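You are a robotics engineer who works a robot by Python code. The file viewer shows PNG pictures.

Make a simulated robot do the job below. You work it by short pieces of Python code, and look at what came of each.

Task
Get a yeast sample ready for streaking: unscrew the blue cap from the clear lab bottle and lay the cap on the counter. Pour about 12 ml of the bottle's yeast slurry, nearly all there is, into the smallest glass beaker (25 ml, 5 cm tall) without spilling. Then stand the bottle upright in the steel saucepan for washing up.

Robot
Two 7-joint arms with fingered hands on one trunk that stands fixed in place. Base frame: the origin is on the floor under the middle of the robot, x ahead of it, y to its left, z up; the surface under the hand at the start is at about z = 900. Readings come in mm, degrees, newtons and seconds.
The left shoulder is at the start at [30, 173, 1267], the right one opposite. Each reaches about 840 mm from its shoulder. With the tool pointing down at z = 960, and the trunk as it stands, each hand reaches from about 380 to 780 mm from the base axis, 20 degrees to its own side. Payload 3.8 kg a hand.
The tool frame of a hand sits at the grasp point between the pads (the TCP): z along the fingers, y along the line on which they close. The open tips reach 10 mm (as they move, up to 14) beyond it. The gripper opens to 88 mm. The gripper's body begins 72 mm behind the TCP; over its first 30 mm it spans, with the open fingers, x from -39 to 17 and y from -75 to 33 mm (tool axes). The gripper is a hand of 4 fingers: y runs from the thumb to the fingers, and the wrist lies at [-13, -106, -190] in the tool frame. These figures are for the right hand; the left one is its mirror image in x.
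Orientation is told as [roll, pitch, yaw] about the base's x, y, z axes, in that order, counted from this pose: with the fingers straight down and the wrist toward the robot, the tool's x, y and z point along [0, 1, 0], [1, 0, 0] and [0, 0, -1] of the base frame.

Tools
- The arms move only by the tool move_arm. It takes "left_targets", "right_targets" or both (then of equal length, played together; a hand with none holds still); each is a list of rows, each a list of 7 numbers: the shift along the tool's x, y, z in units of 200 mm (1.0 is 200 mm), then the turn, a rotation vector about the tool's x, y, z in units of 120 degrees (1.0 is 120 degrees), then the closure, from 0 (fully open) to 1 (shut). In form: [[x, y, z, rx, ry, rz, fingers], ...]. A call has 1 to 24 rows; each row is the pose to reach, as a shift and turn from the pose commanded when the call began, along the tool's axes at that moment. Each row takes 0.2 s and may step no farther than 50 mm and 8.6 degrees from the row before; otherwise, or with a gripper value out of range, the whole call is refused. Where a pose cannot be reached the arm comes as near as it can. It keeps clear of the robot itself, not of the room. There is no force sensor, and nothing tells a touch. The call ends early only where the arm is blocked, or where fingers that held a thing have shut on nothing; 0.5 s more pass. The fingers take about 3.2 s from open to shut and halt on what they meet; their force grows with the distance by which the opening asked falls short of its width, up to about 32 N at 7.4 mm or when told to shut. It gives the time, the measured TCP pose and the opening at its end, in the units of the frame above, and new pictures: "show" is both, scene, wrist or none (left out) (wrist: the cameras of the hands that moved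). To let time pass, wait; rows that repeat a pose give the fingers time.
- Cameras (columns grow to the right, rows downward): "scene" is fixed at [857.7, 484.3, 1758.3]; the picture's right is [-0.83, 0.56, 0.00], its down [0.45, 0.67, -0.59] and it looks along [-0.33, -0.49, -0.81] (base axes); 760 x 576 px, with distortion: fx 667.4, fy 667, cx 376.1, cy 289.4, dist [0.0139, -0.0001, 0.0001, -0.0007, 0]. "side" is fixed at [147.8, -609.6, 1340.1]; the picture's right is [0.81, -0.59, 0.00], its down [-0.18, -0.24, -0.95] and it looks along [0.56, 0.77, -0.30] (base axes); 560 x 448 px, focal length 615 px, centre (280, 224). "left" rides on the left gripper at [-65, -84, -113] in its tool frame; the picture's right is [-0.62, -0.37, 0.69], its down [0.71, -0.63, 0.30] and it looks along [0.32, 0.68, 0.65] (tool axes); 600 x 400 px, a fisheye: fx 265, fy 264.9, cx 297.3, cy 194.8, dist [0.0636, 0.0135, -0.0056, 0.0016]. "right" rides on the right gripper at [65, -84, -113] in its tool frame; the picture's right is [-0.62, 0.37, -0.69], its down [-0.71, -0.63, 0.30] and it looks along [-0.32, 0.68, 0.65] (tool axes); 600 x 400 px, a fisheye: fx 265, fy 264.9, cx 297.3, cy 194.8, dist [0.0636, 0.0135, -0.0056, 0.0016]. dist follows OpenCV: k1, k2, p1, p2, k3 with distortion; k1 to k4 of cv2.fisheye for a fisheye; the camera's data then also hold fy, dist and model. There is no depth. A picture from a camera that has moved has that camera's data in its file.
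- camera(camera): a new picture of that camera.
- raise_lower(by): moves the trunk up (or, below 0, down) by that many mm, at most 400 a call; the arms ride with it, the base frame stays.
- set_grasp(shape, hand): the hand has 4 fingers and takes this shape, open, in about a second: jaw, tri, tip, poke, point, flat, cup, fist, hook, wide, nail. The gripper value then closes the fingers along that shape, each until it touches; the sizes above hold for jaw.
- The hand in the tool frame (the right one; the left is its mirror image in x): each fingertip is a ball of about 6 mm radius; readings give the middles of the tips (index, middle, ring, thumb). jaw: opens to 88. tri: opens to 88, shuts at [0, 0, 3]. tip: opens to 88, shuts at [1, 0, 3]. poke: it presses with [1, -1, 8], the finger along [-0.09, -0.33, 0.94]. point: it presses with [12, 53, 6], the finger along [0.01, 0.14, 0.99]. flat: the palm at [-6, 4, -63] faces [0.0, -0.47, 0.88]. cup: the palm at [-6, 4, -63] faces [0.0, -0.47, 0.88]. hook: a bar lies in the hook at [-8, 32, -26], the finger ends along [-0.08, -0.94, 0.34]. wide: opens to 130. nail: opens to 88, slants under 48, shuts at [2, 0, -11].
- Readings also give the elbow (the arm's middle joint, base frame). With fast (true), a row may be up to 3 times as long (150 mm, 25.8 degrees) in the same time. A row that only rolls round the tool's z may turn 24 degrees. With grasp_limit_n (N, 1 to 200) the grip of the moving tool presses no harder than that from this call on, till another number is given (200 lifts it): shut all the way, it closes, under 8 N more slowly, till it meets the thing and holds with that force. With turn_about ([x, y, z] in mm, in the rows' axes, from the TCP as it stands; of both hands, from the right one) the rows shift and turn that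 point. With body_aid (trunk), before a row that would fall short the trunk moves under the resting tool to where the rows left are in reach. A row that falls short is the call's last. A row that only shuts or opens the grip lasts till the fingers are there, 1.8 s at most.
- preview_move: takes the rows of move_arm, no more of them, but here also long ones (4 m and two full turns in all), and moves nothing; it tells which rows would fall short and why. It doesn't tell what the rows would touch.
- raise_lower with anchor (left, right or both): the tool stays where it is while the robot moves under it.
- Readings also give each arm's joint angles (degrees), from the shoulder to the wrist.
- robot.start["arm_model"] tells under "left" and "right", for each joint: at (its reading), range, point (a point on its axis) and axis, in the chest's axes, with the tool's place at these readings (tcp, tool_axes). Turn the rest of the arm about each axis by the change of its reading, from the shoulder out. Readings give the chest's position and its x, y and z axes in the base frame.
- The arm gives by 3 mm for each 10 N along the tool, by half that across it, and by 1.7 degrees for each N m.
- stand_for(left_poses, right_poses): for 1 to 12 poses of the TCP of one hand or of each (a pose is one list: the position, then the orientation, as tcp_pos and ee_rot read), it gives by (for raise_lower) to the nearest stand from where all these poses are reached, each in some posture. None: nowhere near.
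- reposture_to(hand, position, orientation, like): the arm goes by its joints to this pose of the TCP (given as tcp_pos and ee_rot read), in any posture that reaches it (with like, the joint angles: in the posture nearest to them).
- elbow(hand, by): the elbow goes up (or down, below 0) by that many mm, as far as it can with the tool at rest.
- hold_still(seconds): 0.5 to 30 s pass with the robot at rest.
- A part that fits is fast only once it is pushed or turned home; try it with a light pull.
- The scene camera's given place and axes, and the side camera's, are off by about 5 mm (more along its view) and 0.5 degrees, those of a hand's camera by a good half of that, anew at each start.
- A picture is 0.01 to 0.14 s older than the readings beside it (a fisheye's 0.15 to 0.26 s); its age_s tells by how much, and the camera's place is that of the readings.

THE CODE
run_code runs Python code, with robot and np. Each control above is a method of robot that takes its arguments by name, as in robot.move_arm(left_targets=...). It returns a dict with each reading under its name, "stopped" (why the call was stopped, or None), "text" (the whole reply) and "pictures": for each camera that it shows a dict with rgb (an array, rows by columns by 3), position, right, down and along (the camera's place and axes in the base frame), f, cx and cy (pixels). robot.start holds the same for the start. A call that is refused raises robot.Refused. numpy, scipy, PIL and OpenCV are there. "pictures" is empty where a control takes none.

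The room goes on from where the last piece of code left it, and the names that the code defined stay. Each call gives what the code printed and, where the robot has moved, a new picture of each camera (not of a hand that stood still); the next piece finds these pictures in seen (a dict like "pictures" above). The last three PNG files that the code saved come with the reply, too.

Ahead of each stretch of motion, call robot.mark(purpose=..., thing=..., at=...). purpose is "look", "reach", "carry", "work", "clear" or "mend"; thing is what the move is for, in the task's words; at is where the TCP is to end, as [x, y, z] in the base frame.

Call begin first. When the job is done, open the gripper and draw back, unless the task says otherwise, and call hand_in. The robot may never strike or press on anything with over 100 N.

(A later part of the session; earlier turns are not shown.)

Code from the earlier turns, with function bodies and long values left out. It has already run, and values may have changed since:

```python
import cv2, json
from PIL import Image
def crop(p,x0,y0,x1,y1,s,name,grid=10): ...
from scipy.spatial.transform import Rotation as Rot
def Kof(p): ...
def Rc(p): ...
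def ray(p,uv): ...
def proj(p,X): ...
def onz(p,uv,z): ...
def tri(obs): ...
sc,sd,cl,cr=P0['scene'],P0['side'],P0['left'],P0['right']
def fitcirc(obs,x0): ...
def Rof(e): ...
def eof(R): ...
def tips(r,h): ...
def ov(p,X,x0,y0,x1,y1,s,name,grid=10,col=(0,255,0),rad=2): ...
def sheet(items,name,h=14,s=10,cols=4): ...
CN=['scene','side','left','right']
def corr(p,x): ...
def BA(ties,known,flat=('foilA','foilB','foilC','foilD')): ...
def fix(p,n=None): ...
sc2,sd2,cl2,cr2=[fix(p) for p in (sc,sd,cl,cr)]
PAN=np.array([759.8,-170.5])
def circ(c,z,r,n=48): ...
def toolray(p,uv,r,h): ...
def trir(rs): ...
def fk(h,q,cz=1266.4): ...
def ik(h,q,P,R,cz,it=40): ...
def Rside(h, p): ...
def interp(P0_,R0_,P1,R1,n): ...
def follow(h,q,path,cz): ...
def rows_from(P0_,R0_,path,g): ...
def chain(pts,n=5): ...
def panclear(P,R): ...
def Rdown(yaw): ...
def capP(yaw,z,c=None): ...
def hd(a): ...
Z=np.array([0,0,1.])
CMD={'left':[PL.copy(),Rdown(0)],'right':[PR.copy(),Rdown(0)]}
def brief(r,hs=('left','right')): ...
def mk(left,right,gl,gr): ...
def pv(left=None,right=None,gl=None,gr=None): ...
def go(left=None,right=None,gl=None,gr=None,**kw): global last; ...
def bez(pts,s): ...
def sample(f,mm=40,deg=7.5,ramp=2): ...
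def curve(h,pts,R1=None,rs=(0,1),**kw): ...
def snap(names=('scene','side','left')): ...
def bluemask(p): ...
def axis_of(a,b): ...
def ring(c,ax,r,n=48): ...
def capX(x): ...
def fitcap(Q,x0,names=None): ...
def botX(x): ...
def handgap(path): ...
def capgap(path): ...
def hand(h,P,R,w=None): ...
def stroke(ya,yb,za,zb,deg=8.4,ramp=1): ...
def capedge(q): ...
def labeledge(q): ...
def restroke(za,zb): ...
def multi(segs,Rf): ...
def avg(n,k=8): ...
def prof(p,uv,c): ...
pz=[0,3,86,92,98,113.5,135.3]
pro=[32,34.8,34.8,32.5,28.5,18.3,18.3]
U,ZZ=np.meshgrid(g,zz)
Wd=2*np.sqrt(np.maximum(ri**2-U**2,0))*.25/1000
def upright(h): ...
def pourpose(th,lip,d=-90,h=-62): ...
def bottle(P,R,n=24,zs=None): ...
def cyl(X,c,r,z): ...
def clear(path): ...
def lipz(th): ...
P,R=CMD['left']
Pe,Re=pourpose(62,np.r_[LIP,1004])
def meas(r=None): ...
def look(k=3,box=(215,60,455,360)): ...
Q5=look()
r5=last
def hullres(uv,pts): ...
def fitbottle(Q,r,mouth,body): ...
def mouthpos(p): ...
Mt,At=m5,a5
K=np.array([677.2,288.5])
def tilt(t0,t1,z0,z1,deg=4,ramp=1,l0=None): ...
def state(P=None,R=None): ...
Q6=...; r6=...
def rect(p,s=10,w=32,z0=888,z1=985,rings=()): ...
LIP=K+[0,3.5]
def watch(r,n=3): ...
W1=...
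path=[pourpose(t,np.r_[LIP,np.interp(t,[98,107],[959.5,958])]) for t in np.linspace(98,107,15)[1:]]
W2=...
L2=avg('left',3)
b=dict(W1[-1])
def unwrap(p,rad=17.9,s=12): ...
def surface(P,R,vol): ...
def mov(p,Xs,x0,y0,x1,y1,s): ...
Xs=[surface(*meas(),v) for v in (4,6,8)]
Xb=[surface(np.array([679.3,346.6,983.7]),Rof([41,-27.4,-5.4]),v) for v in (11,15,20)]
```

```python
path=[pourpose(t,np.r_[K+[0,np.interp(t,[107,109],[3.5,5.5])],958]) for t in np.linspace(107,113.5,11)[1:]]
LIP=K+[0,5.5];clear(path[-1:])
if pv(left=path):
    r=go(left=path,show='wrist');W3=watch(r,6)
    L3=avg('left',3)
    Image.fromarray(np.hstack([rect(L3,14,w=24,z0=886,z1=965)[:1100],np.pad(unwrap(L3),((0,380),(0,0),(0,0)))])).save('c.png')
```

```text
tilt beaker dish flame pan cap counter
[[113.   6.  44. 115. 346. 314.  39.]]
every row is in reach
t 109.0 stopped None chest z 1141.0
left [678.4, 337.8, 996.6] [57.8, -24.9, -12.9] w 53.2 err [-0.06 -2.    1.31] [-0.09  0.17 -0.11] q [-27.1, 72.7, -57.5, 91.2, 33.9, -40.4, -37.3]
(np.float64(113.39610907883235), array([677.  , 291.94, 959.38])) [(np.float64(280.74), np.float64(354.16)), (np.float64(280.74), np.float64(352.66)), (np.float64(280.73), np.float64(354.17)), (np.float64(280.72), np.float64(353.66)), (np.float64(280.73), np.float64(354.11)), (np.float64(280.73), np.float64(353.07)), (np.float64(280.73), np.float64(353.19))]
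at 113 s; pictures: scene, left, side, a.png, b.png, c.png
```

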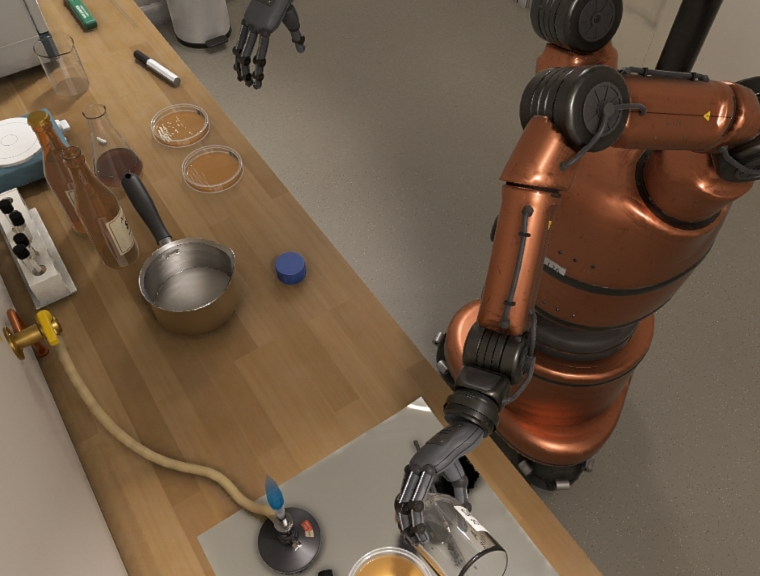

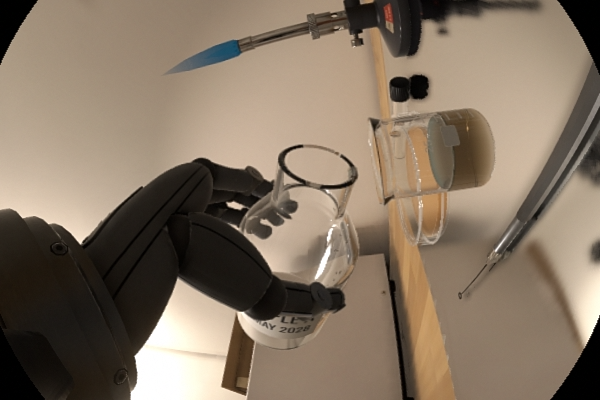

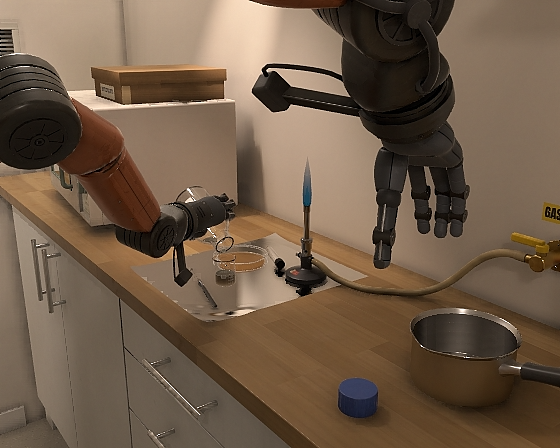

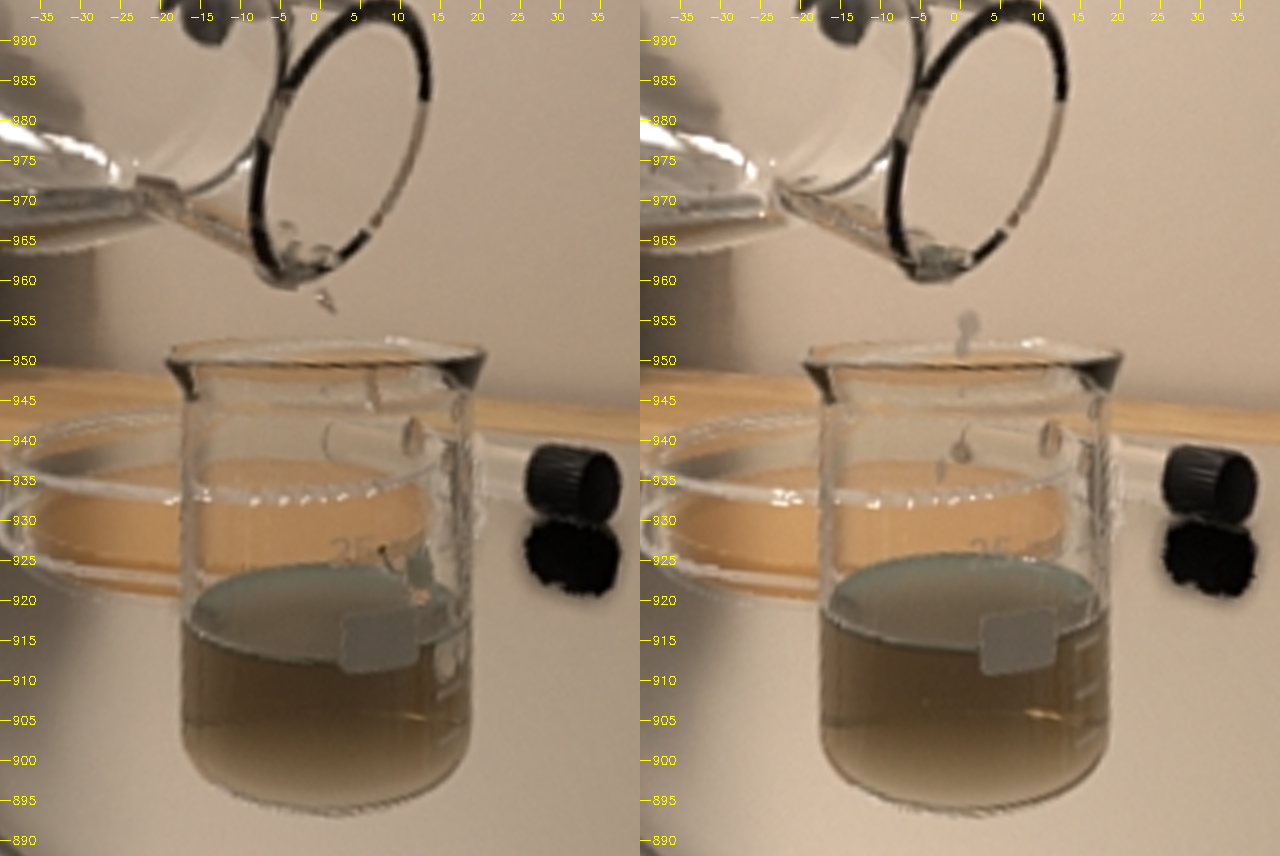

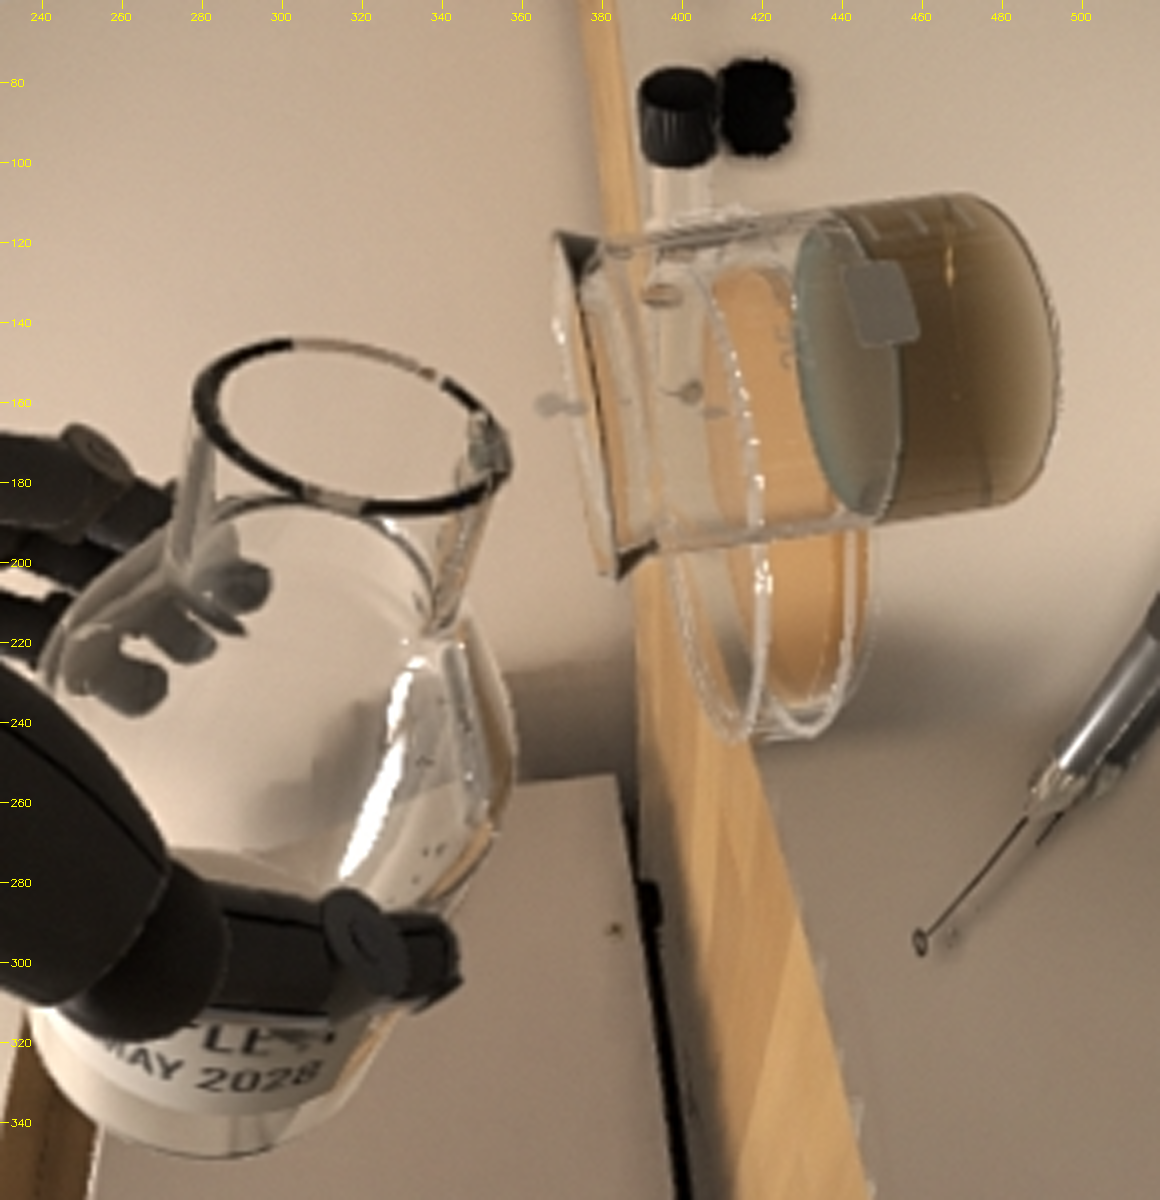

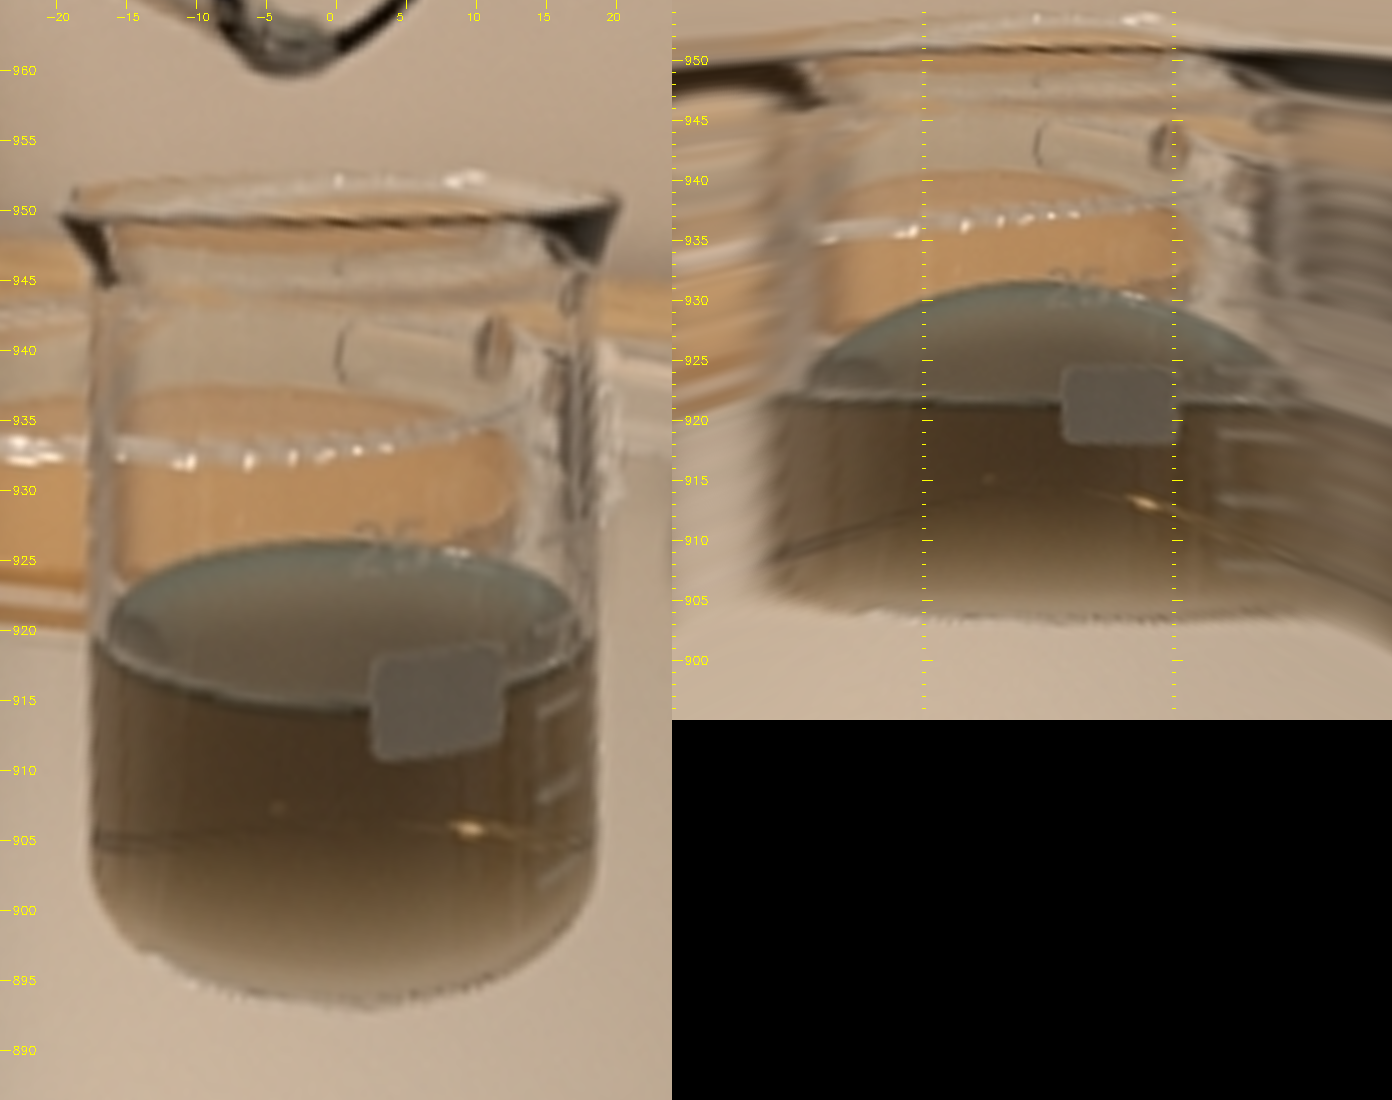

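```python
def lz(t): return np.interp(t,[60,70,82,90,98,107,120],[1003,987,970,963,960,958,958])
back=sample(lambda s:pourpose(113.5-53.5*s,np.r_[LIP-[0,2*s],lz(113.5-53.5*s)]),mm=20,deg=4.5,ramp=2);clear(back)
HP=-58;RP=upright(HP)
def panpose(zb,c,R=None):
    R=RP if R is None else R
    return np.r_[c,zb+135.3]-R@Mt,R
CB=PAN+1*hd(HP)-7*hd(HP+90)
Pe,Re=panpose(995,CB);P,R=back[-1];rv=Rot.from_matrix(Re@R.T).as_rotvec()
carry=sample(lambda s:(bez([P,P+[-5,0,105],[650,200,1090],[660,0,1090],Pe+[-30,40,5],Pe],s),Rot.from_rotvec(rv*np.clip(s/.5,0,1)).as_matrix()@R),mm=40,deg=7,ramp=3);clear(carry)
Xr,rr_=hand('right',*CMD['right'],w=88)
gap=[round((np.linalg.norm(Xr[:,None]-hand('left',*p)[0],axis=2)-rr_[:,None]-rr_).min()) for p in carry];print(gap,len(carry),Pe)
ok=min(cyl(bottle(*p),K,20.5,951).min() for p in carry)>15 and min(gap)>25 and len(carry)<=24
if ok and pv(left=back[2::3]+[back[-1]]+carry[1::2]+[carry[-1],panpose(903,CB)]):
    robot.mark(purpose='work',thing='yeast slurry into the smallest glass beaker',at=back[-1][0].tolist())
    r=go(left=back,show='wrist');L4=fix(dict(r['pictures']['left']),'left');print(mouthpos(L4))
    if not r['stopped'] and abs(mouthpos(L4)[0]-280.5)<6:
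        robot.mark(purpose='carry',thing='clear lab bottle',at=panpose(903,CB)[0].tolist())
        r=go(left=carry);r7=r
        Q7={n:avg(n,1) for n in CN}
        X=np.r_[bottle(*meas(),zs=[3,86,135.3]),circ(PAN,972.3,69.5)]
        ov(Q7['left'],X,180,120,400,400,4,'a.png',rad=1,grid=10)
        a=ov(Q7['scene'],X,110,170,250,320,5,None,rad=1);b=ov(Q7['side'],X,400,180,540,367,4,None,rad=1);Image.fromarray(np.hstack([a[:748],b])).save('b.png')
```

```text
tilt beaker dish flame pan cap counter
[[112.   6.  43. 116. 346. 316.  41.]
 [109.   6.  40. 118. 347. 319.  45.]
 [105.   6.  37. 120. 347. 320.  51.]
 [100.   7.  34. 123. 348. 322.  50.]
 [ 96.   9.  32. 124. 350. 325.  47.]
 [ 91.  10.  29. 125. 352. 328.  45.]
 [ 87.  13.  29. 125. 355. 332.  40.]
 [ 82.  15.  28. 126. 358. 337.  33.]
 [ 78.  17.  28. 126. 362. 343.  30.]
 [ 73.  19.  28. 127. 367. 349.  26.]
 [ 69.  20.  27. 127. 372. 356.  24.]
 [ 64.  20.  26. 128. 378. 363.  22.]
 [ 61.  21.  25. 128. 382. 368.  21.]
 [ 60.  21.  24. 128. 384. 371.  20.]]
Traceback (most recent call last):
  File "code41", line 8, in <module>
    CB=PAN+1*hd(HP)-7*hd(HP+90)
       ~~~^~~~~~~~~
ValueError: operands could not be broadcast together with shapes (2,) (3,)
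at 113 s; pictures: none, as the robot has not moved
```

```python
CB=PAN+(1*hd(HP)-7*hd(HP+90))[:2]
Pe,Re=panpose(995,CB);P,R=back[-1];rv=Rot.from_matrix(Re@R.T).as_rotvec()
carry=sample(lambda s:(bez([P,P+[-5,0,115],[650,220,1095],[660,0,1090],Pe+[-30,40,5],Pe],s),Rot.from_rotvec(rv*np.clip(s/.5,0,1)).as_matrix()@R),mm=40,deg=7,ramp=3);clear(carry)
Xr,rr_=hand('right',*CMD['right'],w=88)
gap=[round((np.linalg.norm(Xr[:,None]-hand('left',*p)[0],axis=2)-rr_[:,None]-rr_).min()) for p in carry];print(gap,len(carry),Pe)
ok=min(cyl(bottle(*p),K,20.5,951).min() for p in carry)>15 and min(gap)>25 and len(carry)<=24
def panlook(tag):
    Q={n:avg(n,1) for n in CN}
    X=np.r_[bottle(*meas(),zs=[3,86,135.3]),circ(PAN,972.3,69.5)]
    ov(Q['left'],X,180,120,400,400,4,'a.png',rad=1,grid=10)
    a=ov(Q['scene'],X,110,180,250,330,5,None,rad=1);b=ov(Q['side'],X,400,190,540,377,4,None,rad=1);Image.fromarray(np.hstack([a[:748],b])).save('b.png')
    return Q
if ok and pv(left=back[2::3]+[back[-1]]+carry[1::2]+[carry[-1],panpose(903,CB)]):
    robot.mark(purpose='work',thing='yeast slurry into the smallest glass beaker',at=back[-1][0].tolist())
    r=go(left=back,show='wrist');L4=fix(dict(r['pictures']['left']),'left');print(mouthpos(L4))
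    if not r['stopped'] and abs(mouthpos(L4)[0]-280.5)<6:
        robot.mark(purpose='carry',thing='clear lab bottle',at=panpose(903,CB)[0].tolist())
        r=go(left=carry);r7=r;Q7=panlook(7)
```

```text
tilt beaker dish flame pan cap counter
[[ 58.  26.  28. 128. 388. 377.  27.]
 [ 55.  37.  35. 129. 396. 386.  38.]
 [ 50.  46.  42. 129. 400. 398.  53.]
 [ 43.  45.  54. 126. 395. 408.  68.]
 [ 37.  33.  65. 119. 385. 408.  80.]
 [ 30.  38.  77. 110. 363. 386.  88.]
 [ 23.  49.  93. 101. 336. 359.  94.]
 [ 17.  67. 111.  98. 304. 324.  99.]
 [ 10.  82. 135. 103. 264. 281. 103.]
 [  4. 114. 164. 113. 219. 239. 107.]
 [  0. 151. 197. 128. 178. 202. 109.]
 [  0. 186. 228. 148. 142. 171. 108.]
 [  0. 221. 261. 172. 106. 143. 107.]
 [  0. 251. 294. 199.  71. 121. 105.]
 [  0. 281. 324. 227.  41. 104. 104.]
 [  0. 312. 353. 256.  29.  96. 101.]
 [  0. 337. 381. 283.  27.  96.  99.]
 [  0. 353. 403. 303.  25. 103.  97.]
 [  0. 363. 417. 317.  23. 111.  95.]
 [  0. 368. 422. 323.  22. 116.  94.]]
[492, 491, 487, 480, 469, 453, 434, 411, 386, 360, 331, 293, 255, 219, 183, 149, 118, 99, 90, 87] 20 [ 755.72 -176.03 1073.43]
every row is in reach
t 118.9 stopped None chest z 1141.0
left [678.6, 349.7, 989.6] [-1.3, -24.5, 14.0] w 54.5 err [0.14 0.48 1.24] [ 0.17 -0.02  0.05] q [5.1, 46.3, -18.8, 87.2, -5.2, -19.4, -1.0]
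(np.float64(283.77), np.float64(356.24))
t 124.4 stopped None chest z 1141.2
left [757.3, -176.4, 1074.2] [-58.7, -0.8, 31.9] w 53.6 err [ 1.58 -0.37  0.77] [-0.1   0.07 -0.05] q [-42.5, 88.2, -63.6, 40.8, 74.8, 12.7, 40.2]
at 126 s; pictures: scene, left, side, a.png, b.png
```

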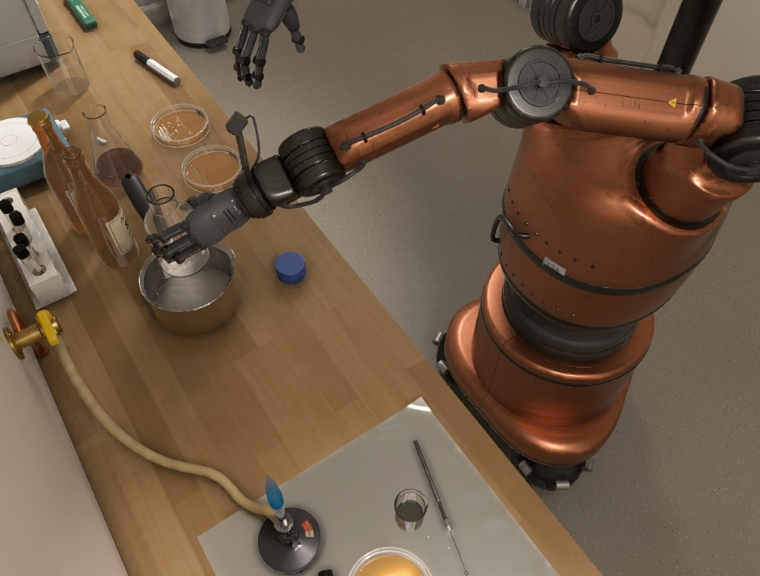

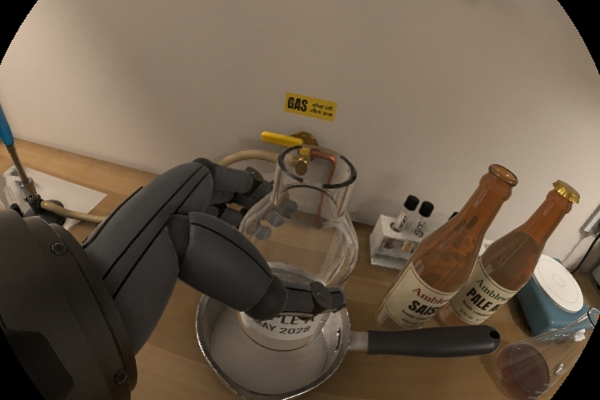

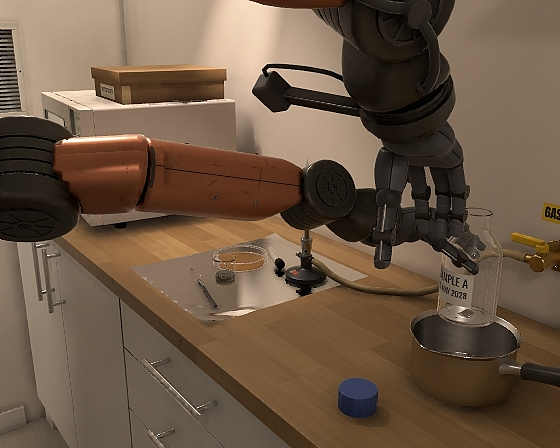

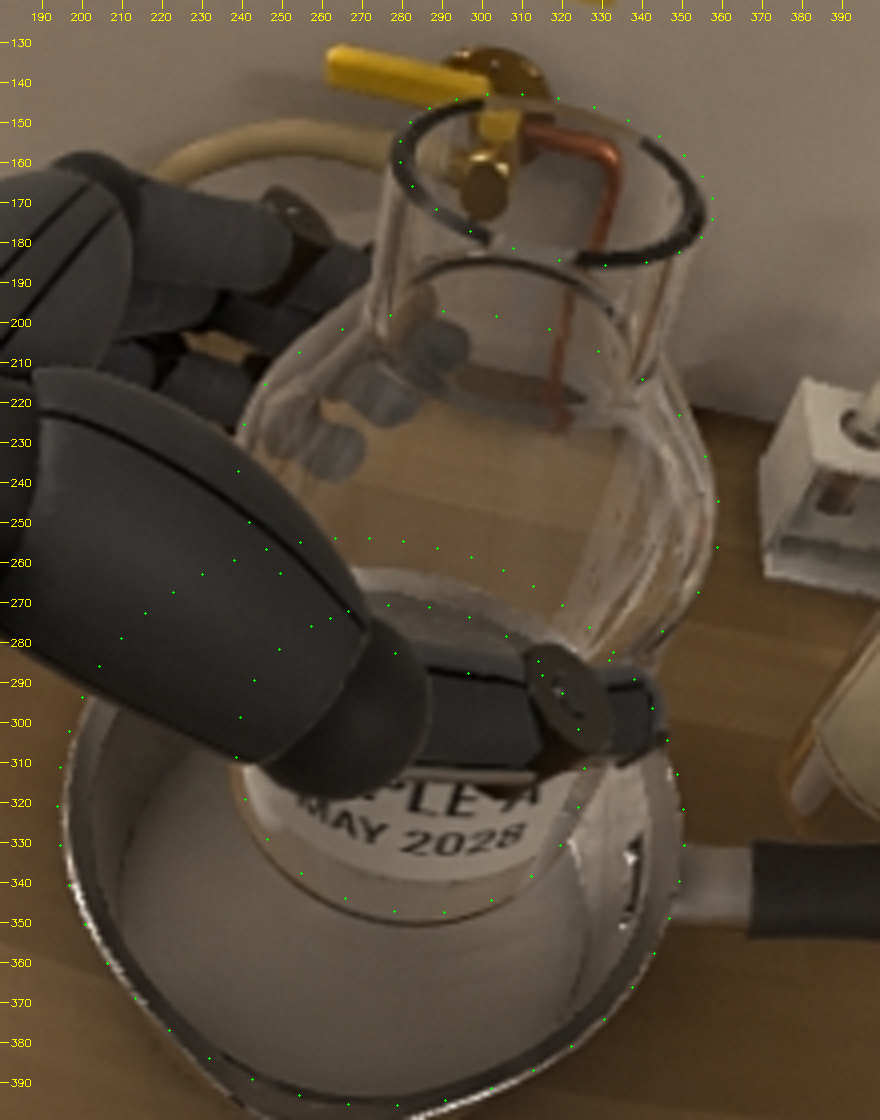

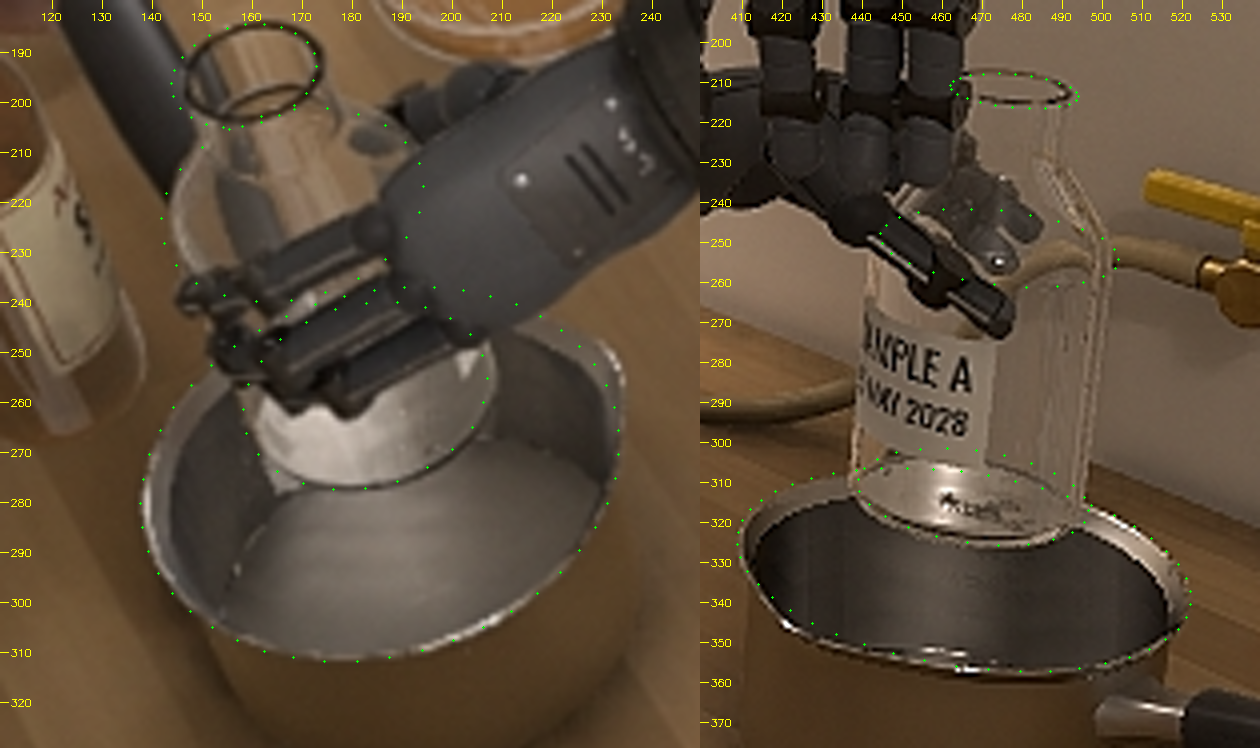

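```python
s7=avg('scene',4)
Image.fromarray(np.hstack([crop(sc,380,470,470,576,8,None),crop(s7,380,470,470,576,8,None)])).save('a.png')
crop(L4,230,120,520,380,4,'b.png',20)
crop(s7,180,280,560,576,3,'c.png',20)
for a_,b_ in [(1,-7),(3,-7),(4,-7),(4,-5)]:
    c=PAN+(a_*hd(HP)+b_*hd(HP+90))[:2];P,R=panpose(902,c);o=[]
    for w in (64,82):
        X,r_=hand('left',P,R,w);rad=np.hypot(*(X[:,:2]-PAN).T);pf=chain([[63,905],[64.5,967],[69.5,972.5]],20)
        d=np.hypot(rad[:,None]-pf[:,0],X[:,2:3]-pf[:,1]).min(1)-r_;o.append((d.min().round(1),d.argmin()))
    print(a_,b_,P,o)
print('pan floor',fitcirc([(sc2,[(154,302),(158,289),(168,277),(180,271),(200,266.5),(220,270),(231,276)]),(cr2,[(176,142),(188,139),(204,142),(218,154),(224.5,170),(225,184),(222,192)]),(Q7['left'],[(213,325),(218,311),(226,299),(324,360),(319,372)])],[760,-170,903,62]))
```

```text
1 -7 [ 755.72 -176.03  980.43] [(np.float64(7.7), np.int64(4)), (np.float64(6.1), np.int64(4))]
3 -7 [ 756.78 -177.73  980.43] [(np.float64(8.8), np.int64(4)), (np.float64(7.2), np.int64(4))]
4 -7 [ 757.31 -178.58  980.43] [(np.float64(9.4), np.int64(4)), (np.float64(7.7), np.int64(4))]
4 -5 [ 759.01 -177.52  980.43] [(np.float64(8.4), np.int64(4)), (np.float64(6.6), np.int64(4))]
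pan floor (array([ 759.32, -168.89,  907.99,   63.69]), np.float64(1.7644670464376506))
at 130 s; pictures: a.png, b.png, c.png
```

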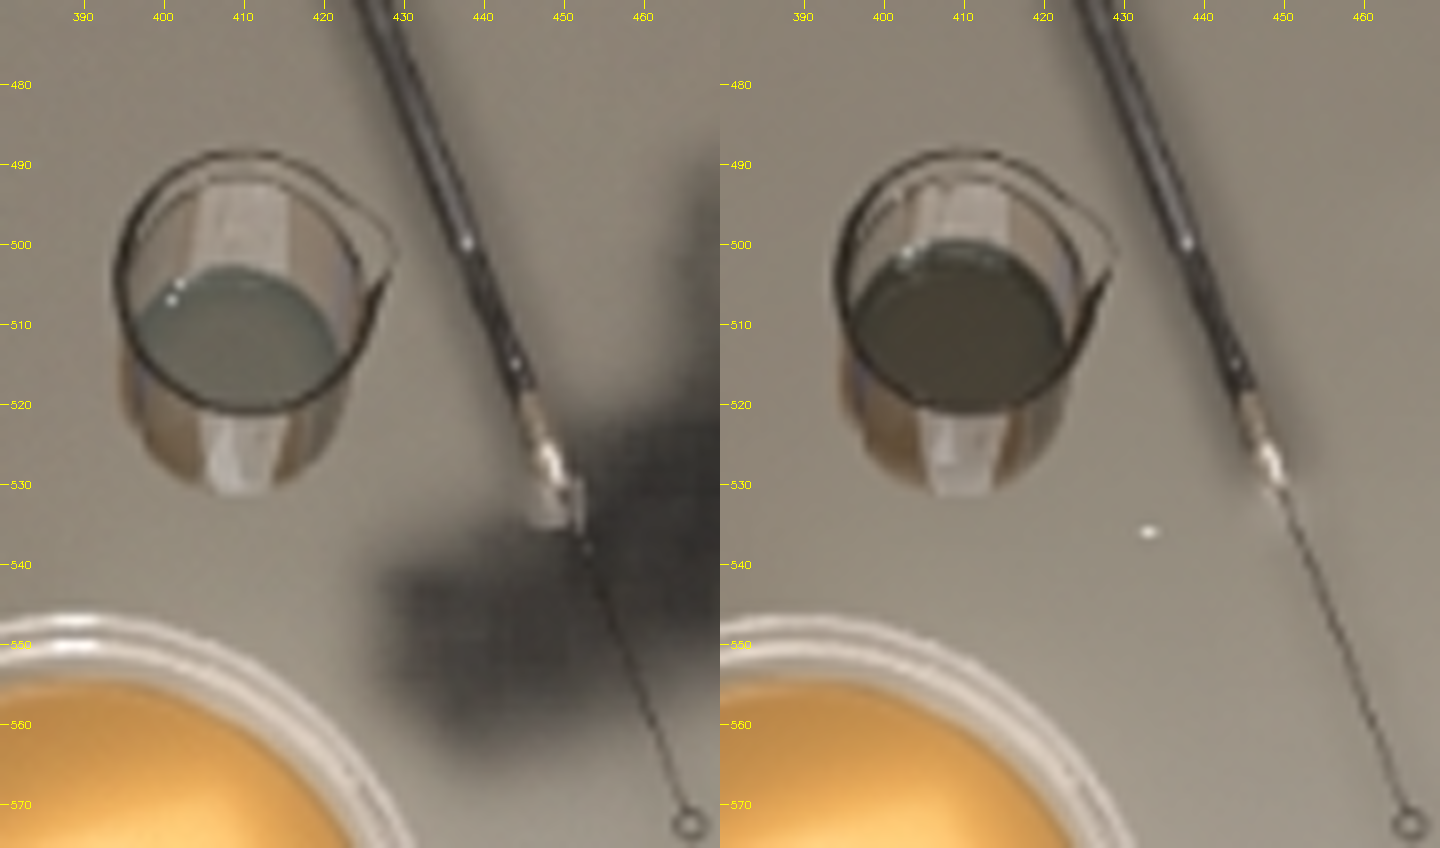

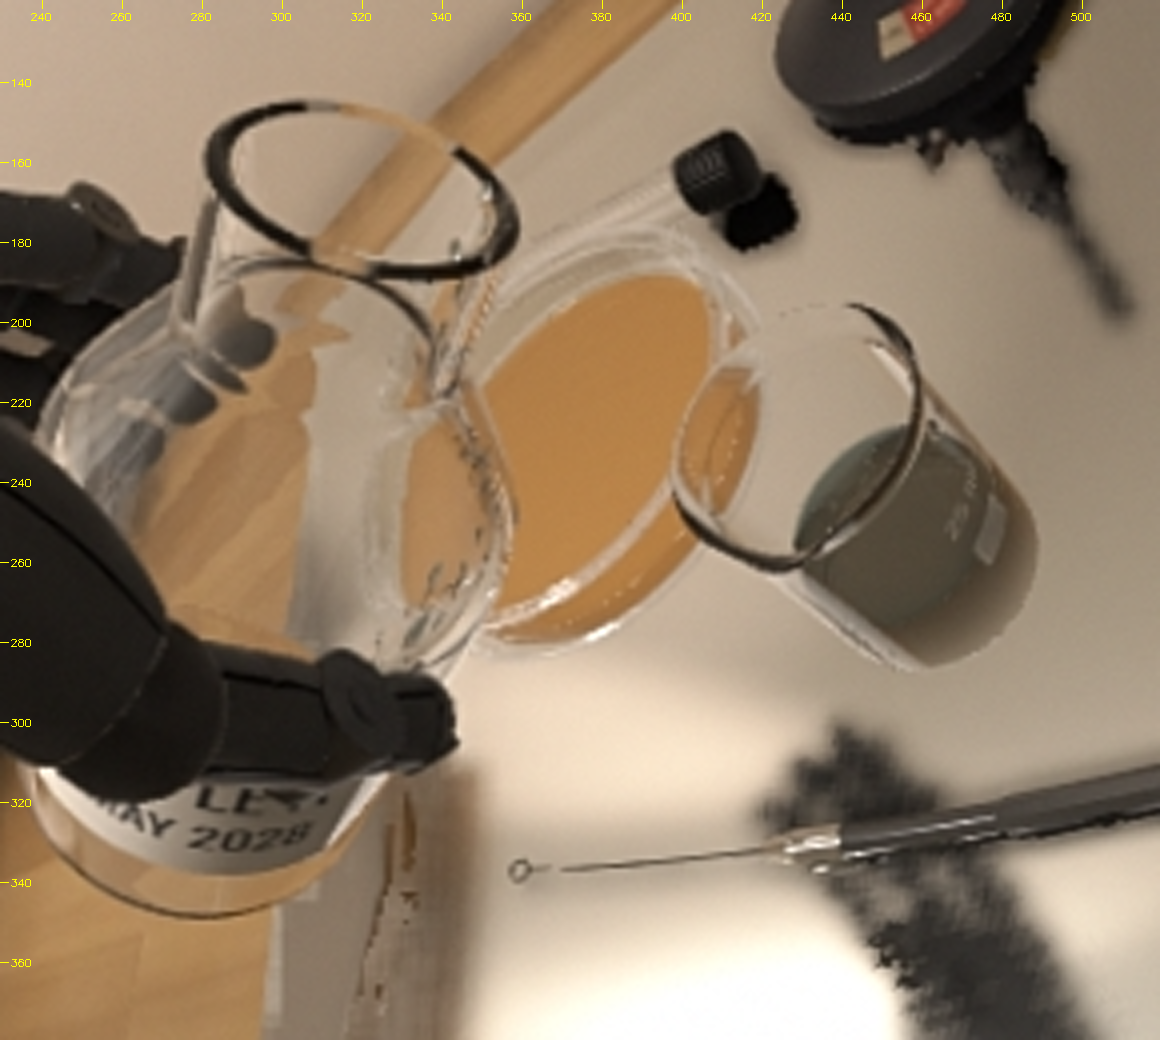

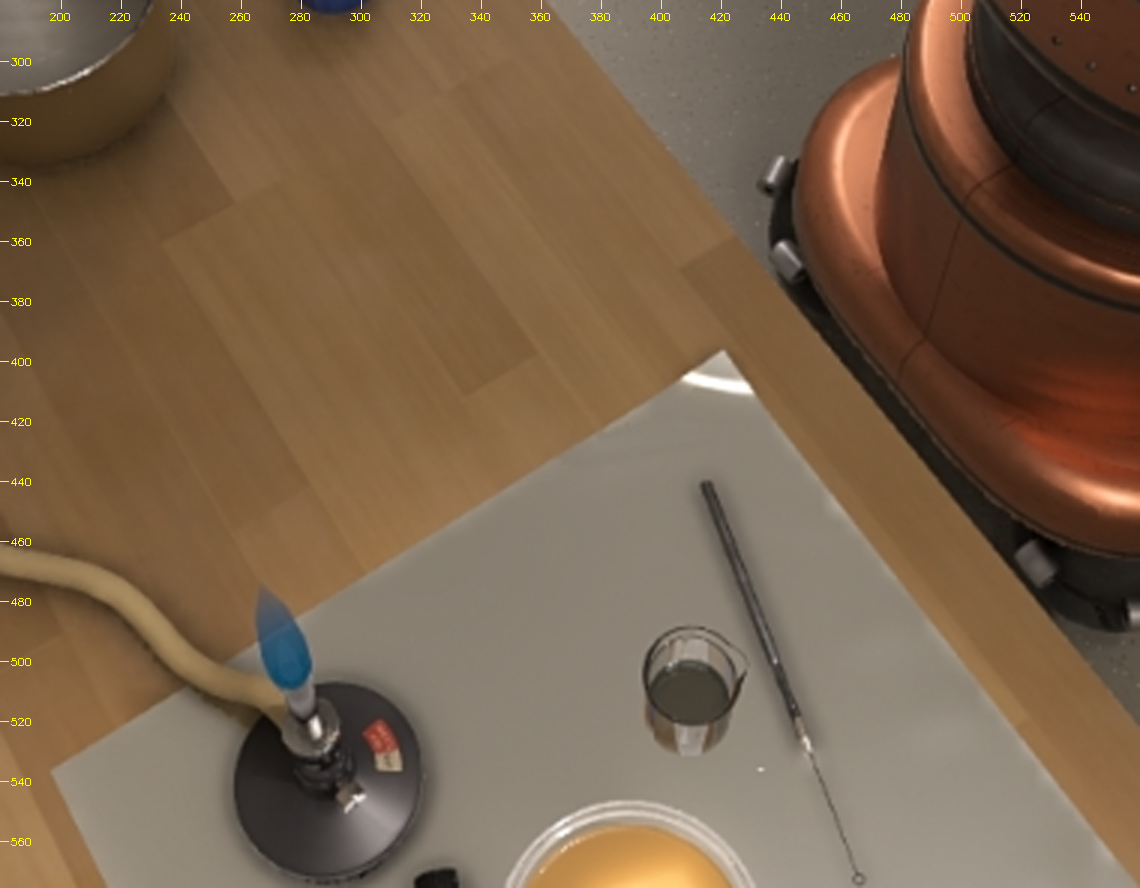

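```python
CB=PAN+(3*hd(HP)-7*hd(HP+90))[:2]
path=curve('left',[panpose(910,CB)[0]],mm=20,ramp=2)+[panpose(z,CB) for z in (906.5,904,902)]
if pv(left=path):
    r=go(left=path);print(r['left_fingertips']);Q8=panlook(8);print(mouthpos(Q7['left']),mouthpos(Q8['left']))
    Image.fromarray(np.hstack([crop(q['left'],230,130,370,360,5,None) for q in (Q7,Q8)])).save('c.png')
```

```text
every row is in reach
t 135.3 stopped None chest z 1142.2
left [757.5, -176.6, 983.9] [-58.9, -1.1, 32.0] w 54.2 err [0.72 1.13 3.47] [-0.11 -0.29  0.05] q [-35.4, 93.6, -47.9, 36.1, 76.5, 1.4, 26.3]
[[-4.9, 37.4, 4.7], [8.5, 37.3, 3.3], [23.1, 36.3, 0.7], [-1.2, -35.7, 2.2]]
(np.float64(279.62), np.float64(353.19)) (np.float64(279.5), np.float64(353.8))
at 137 s; pictures: scene, left, side, a.png, b.png, c.png
```

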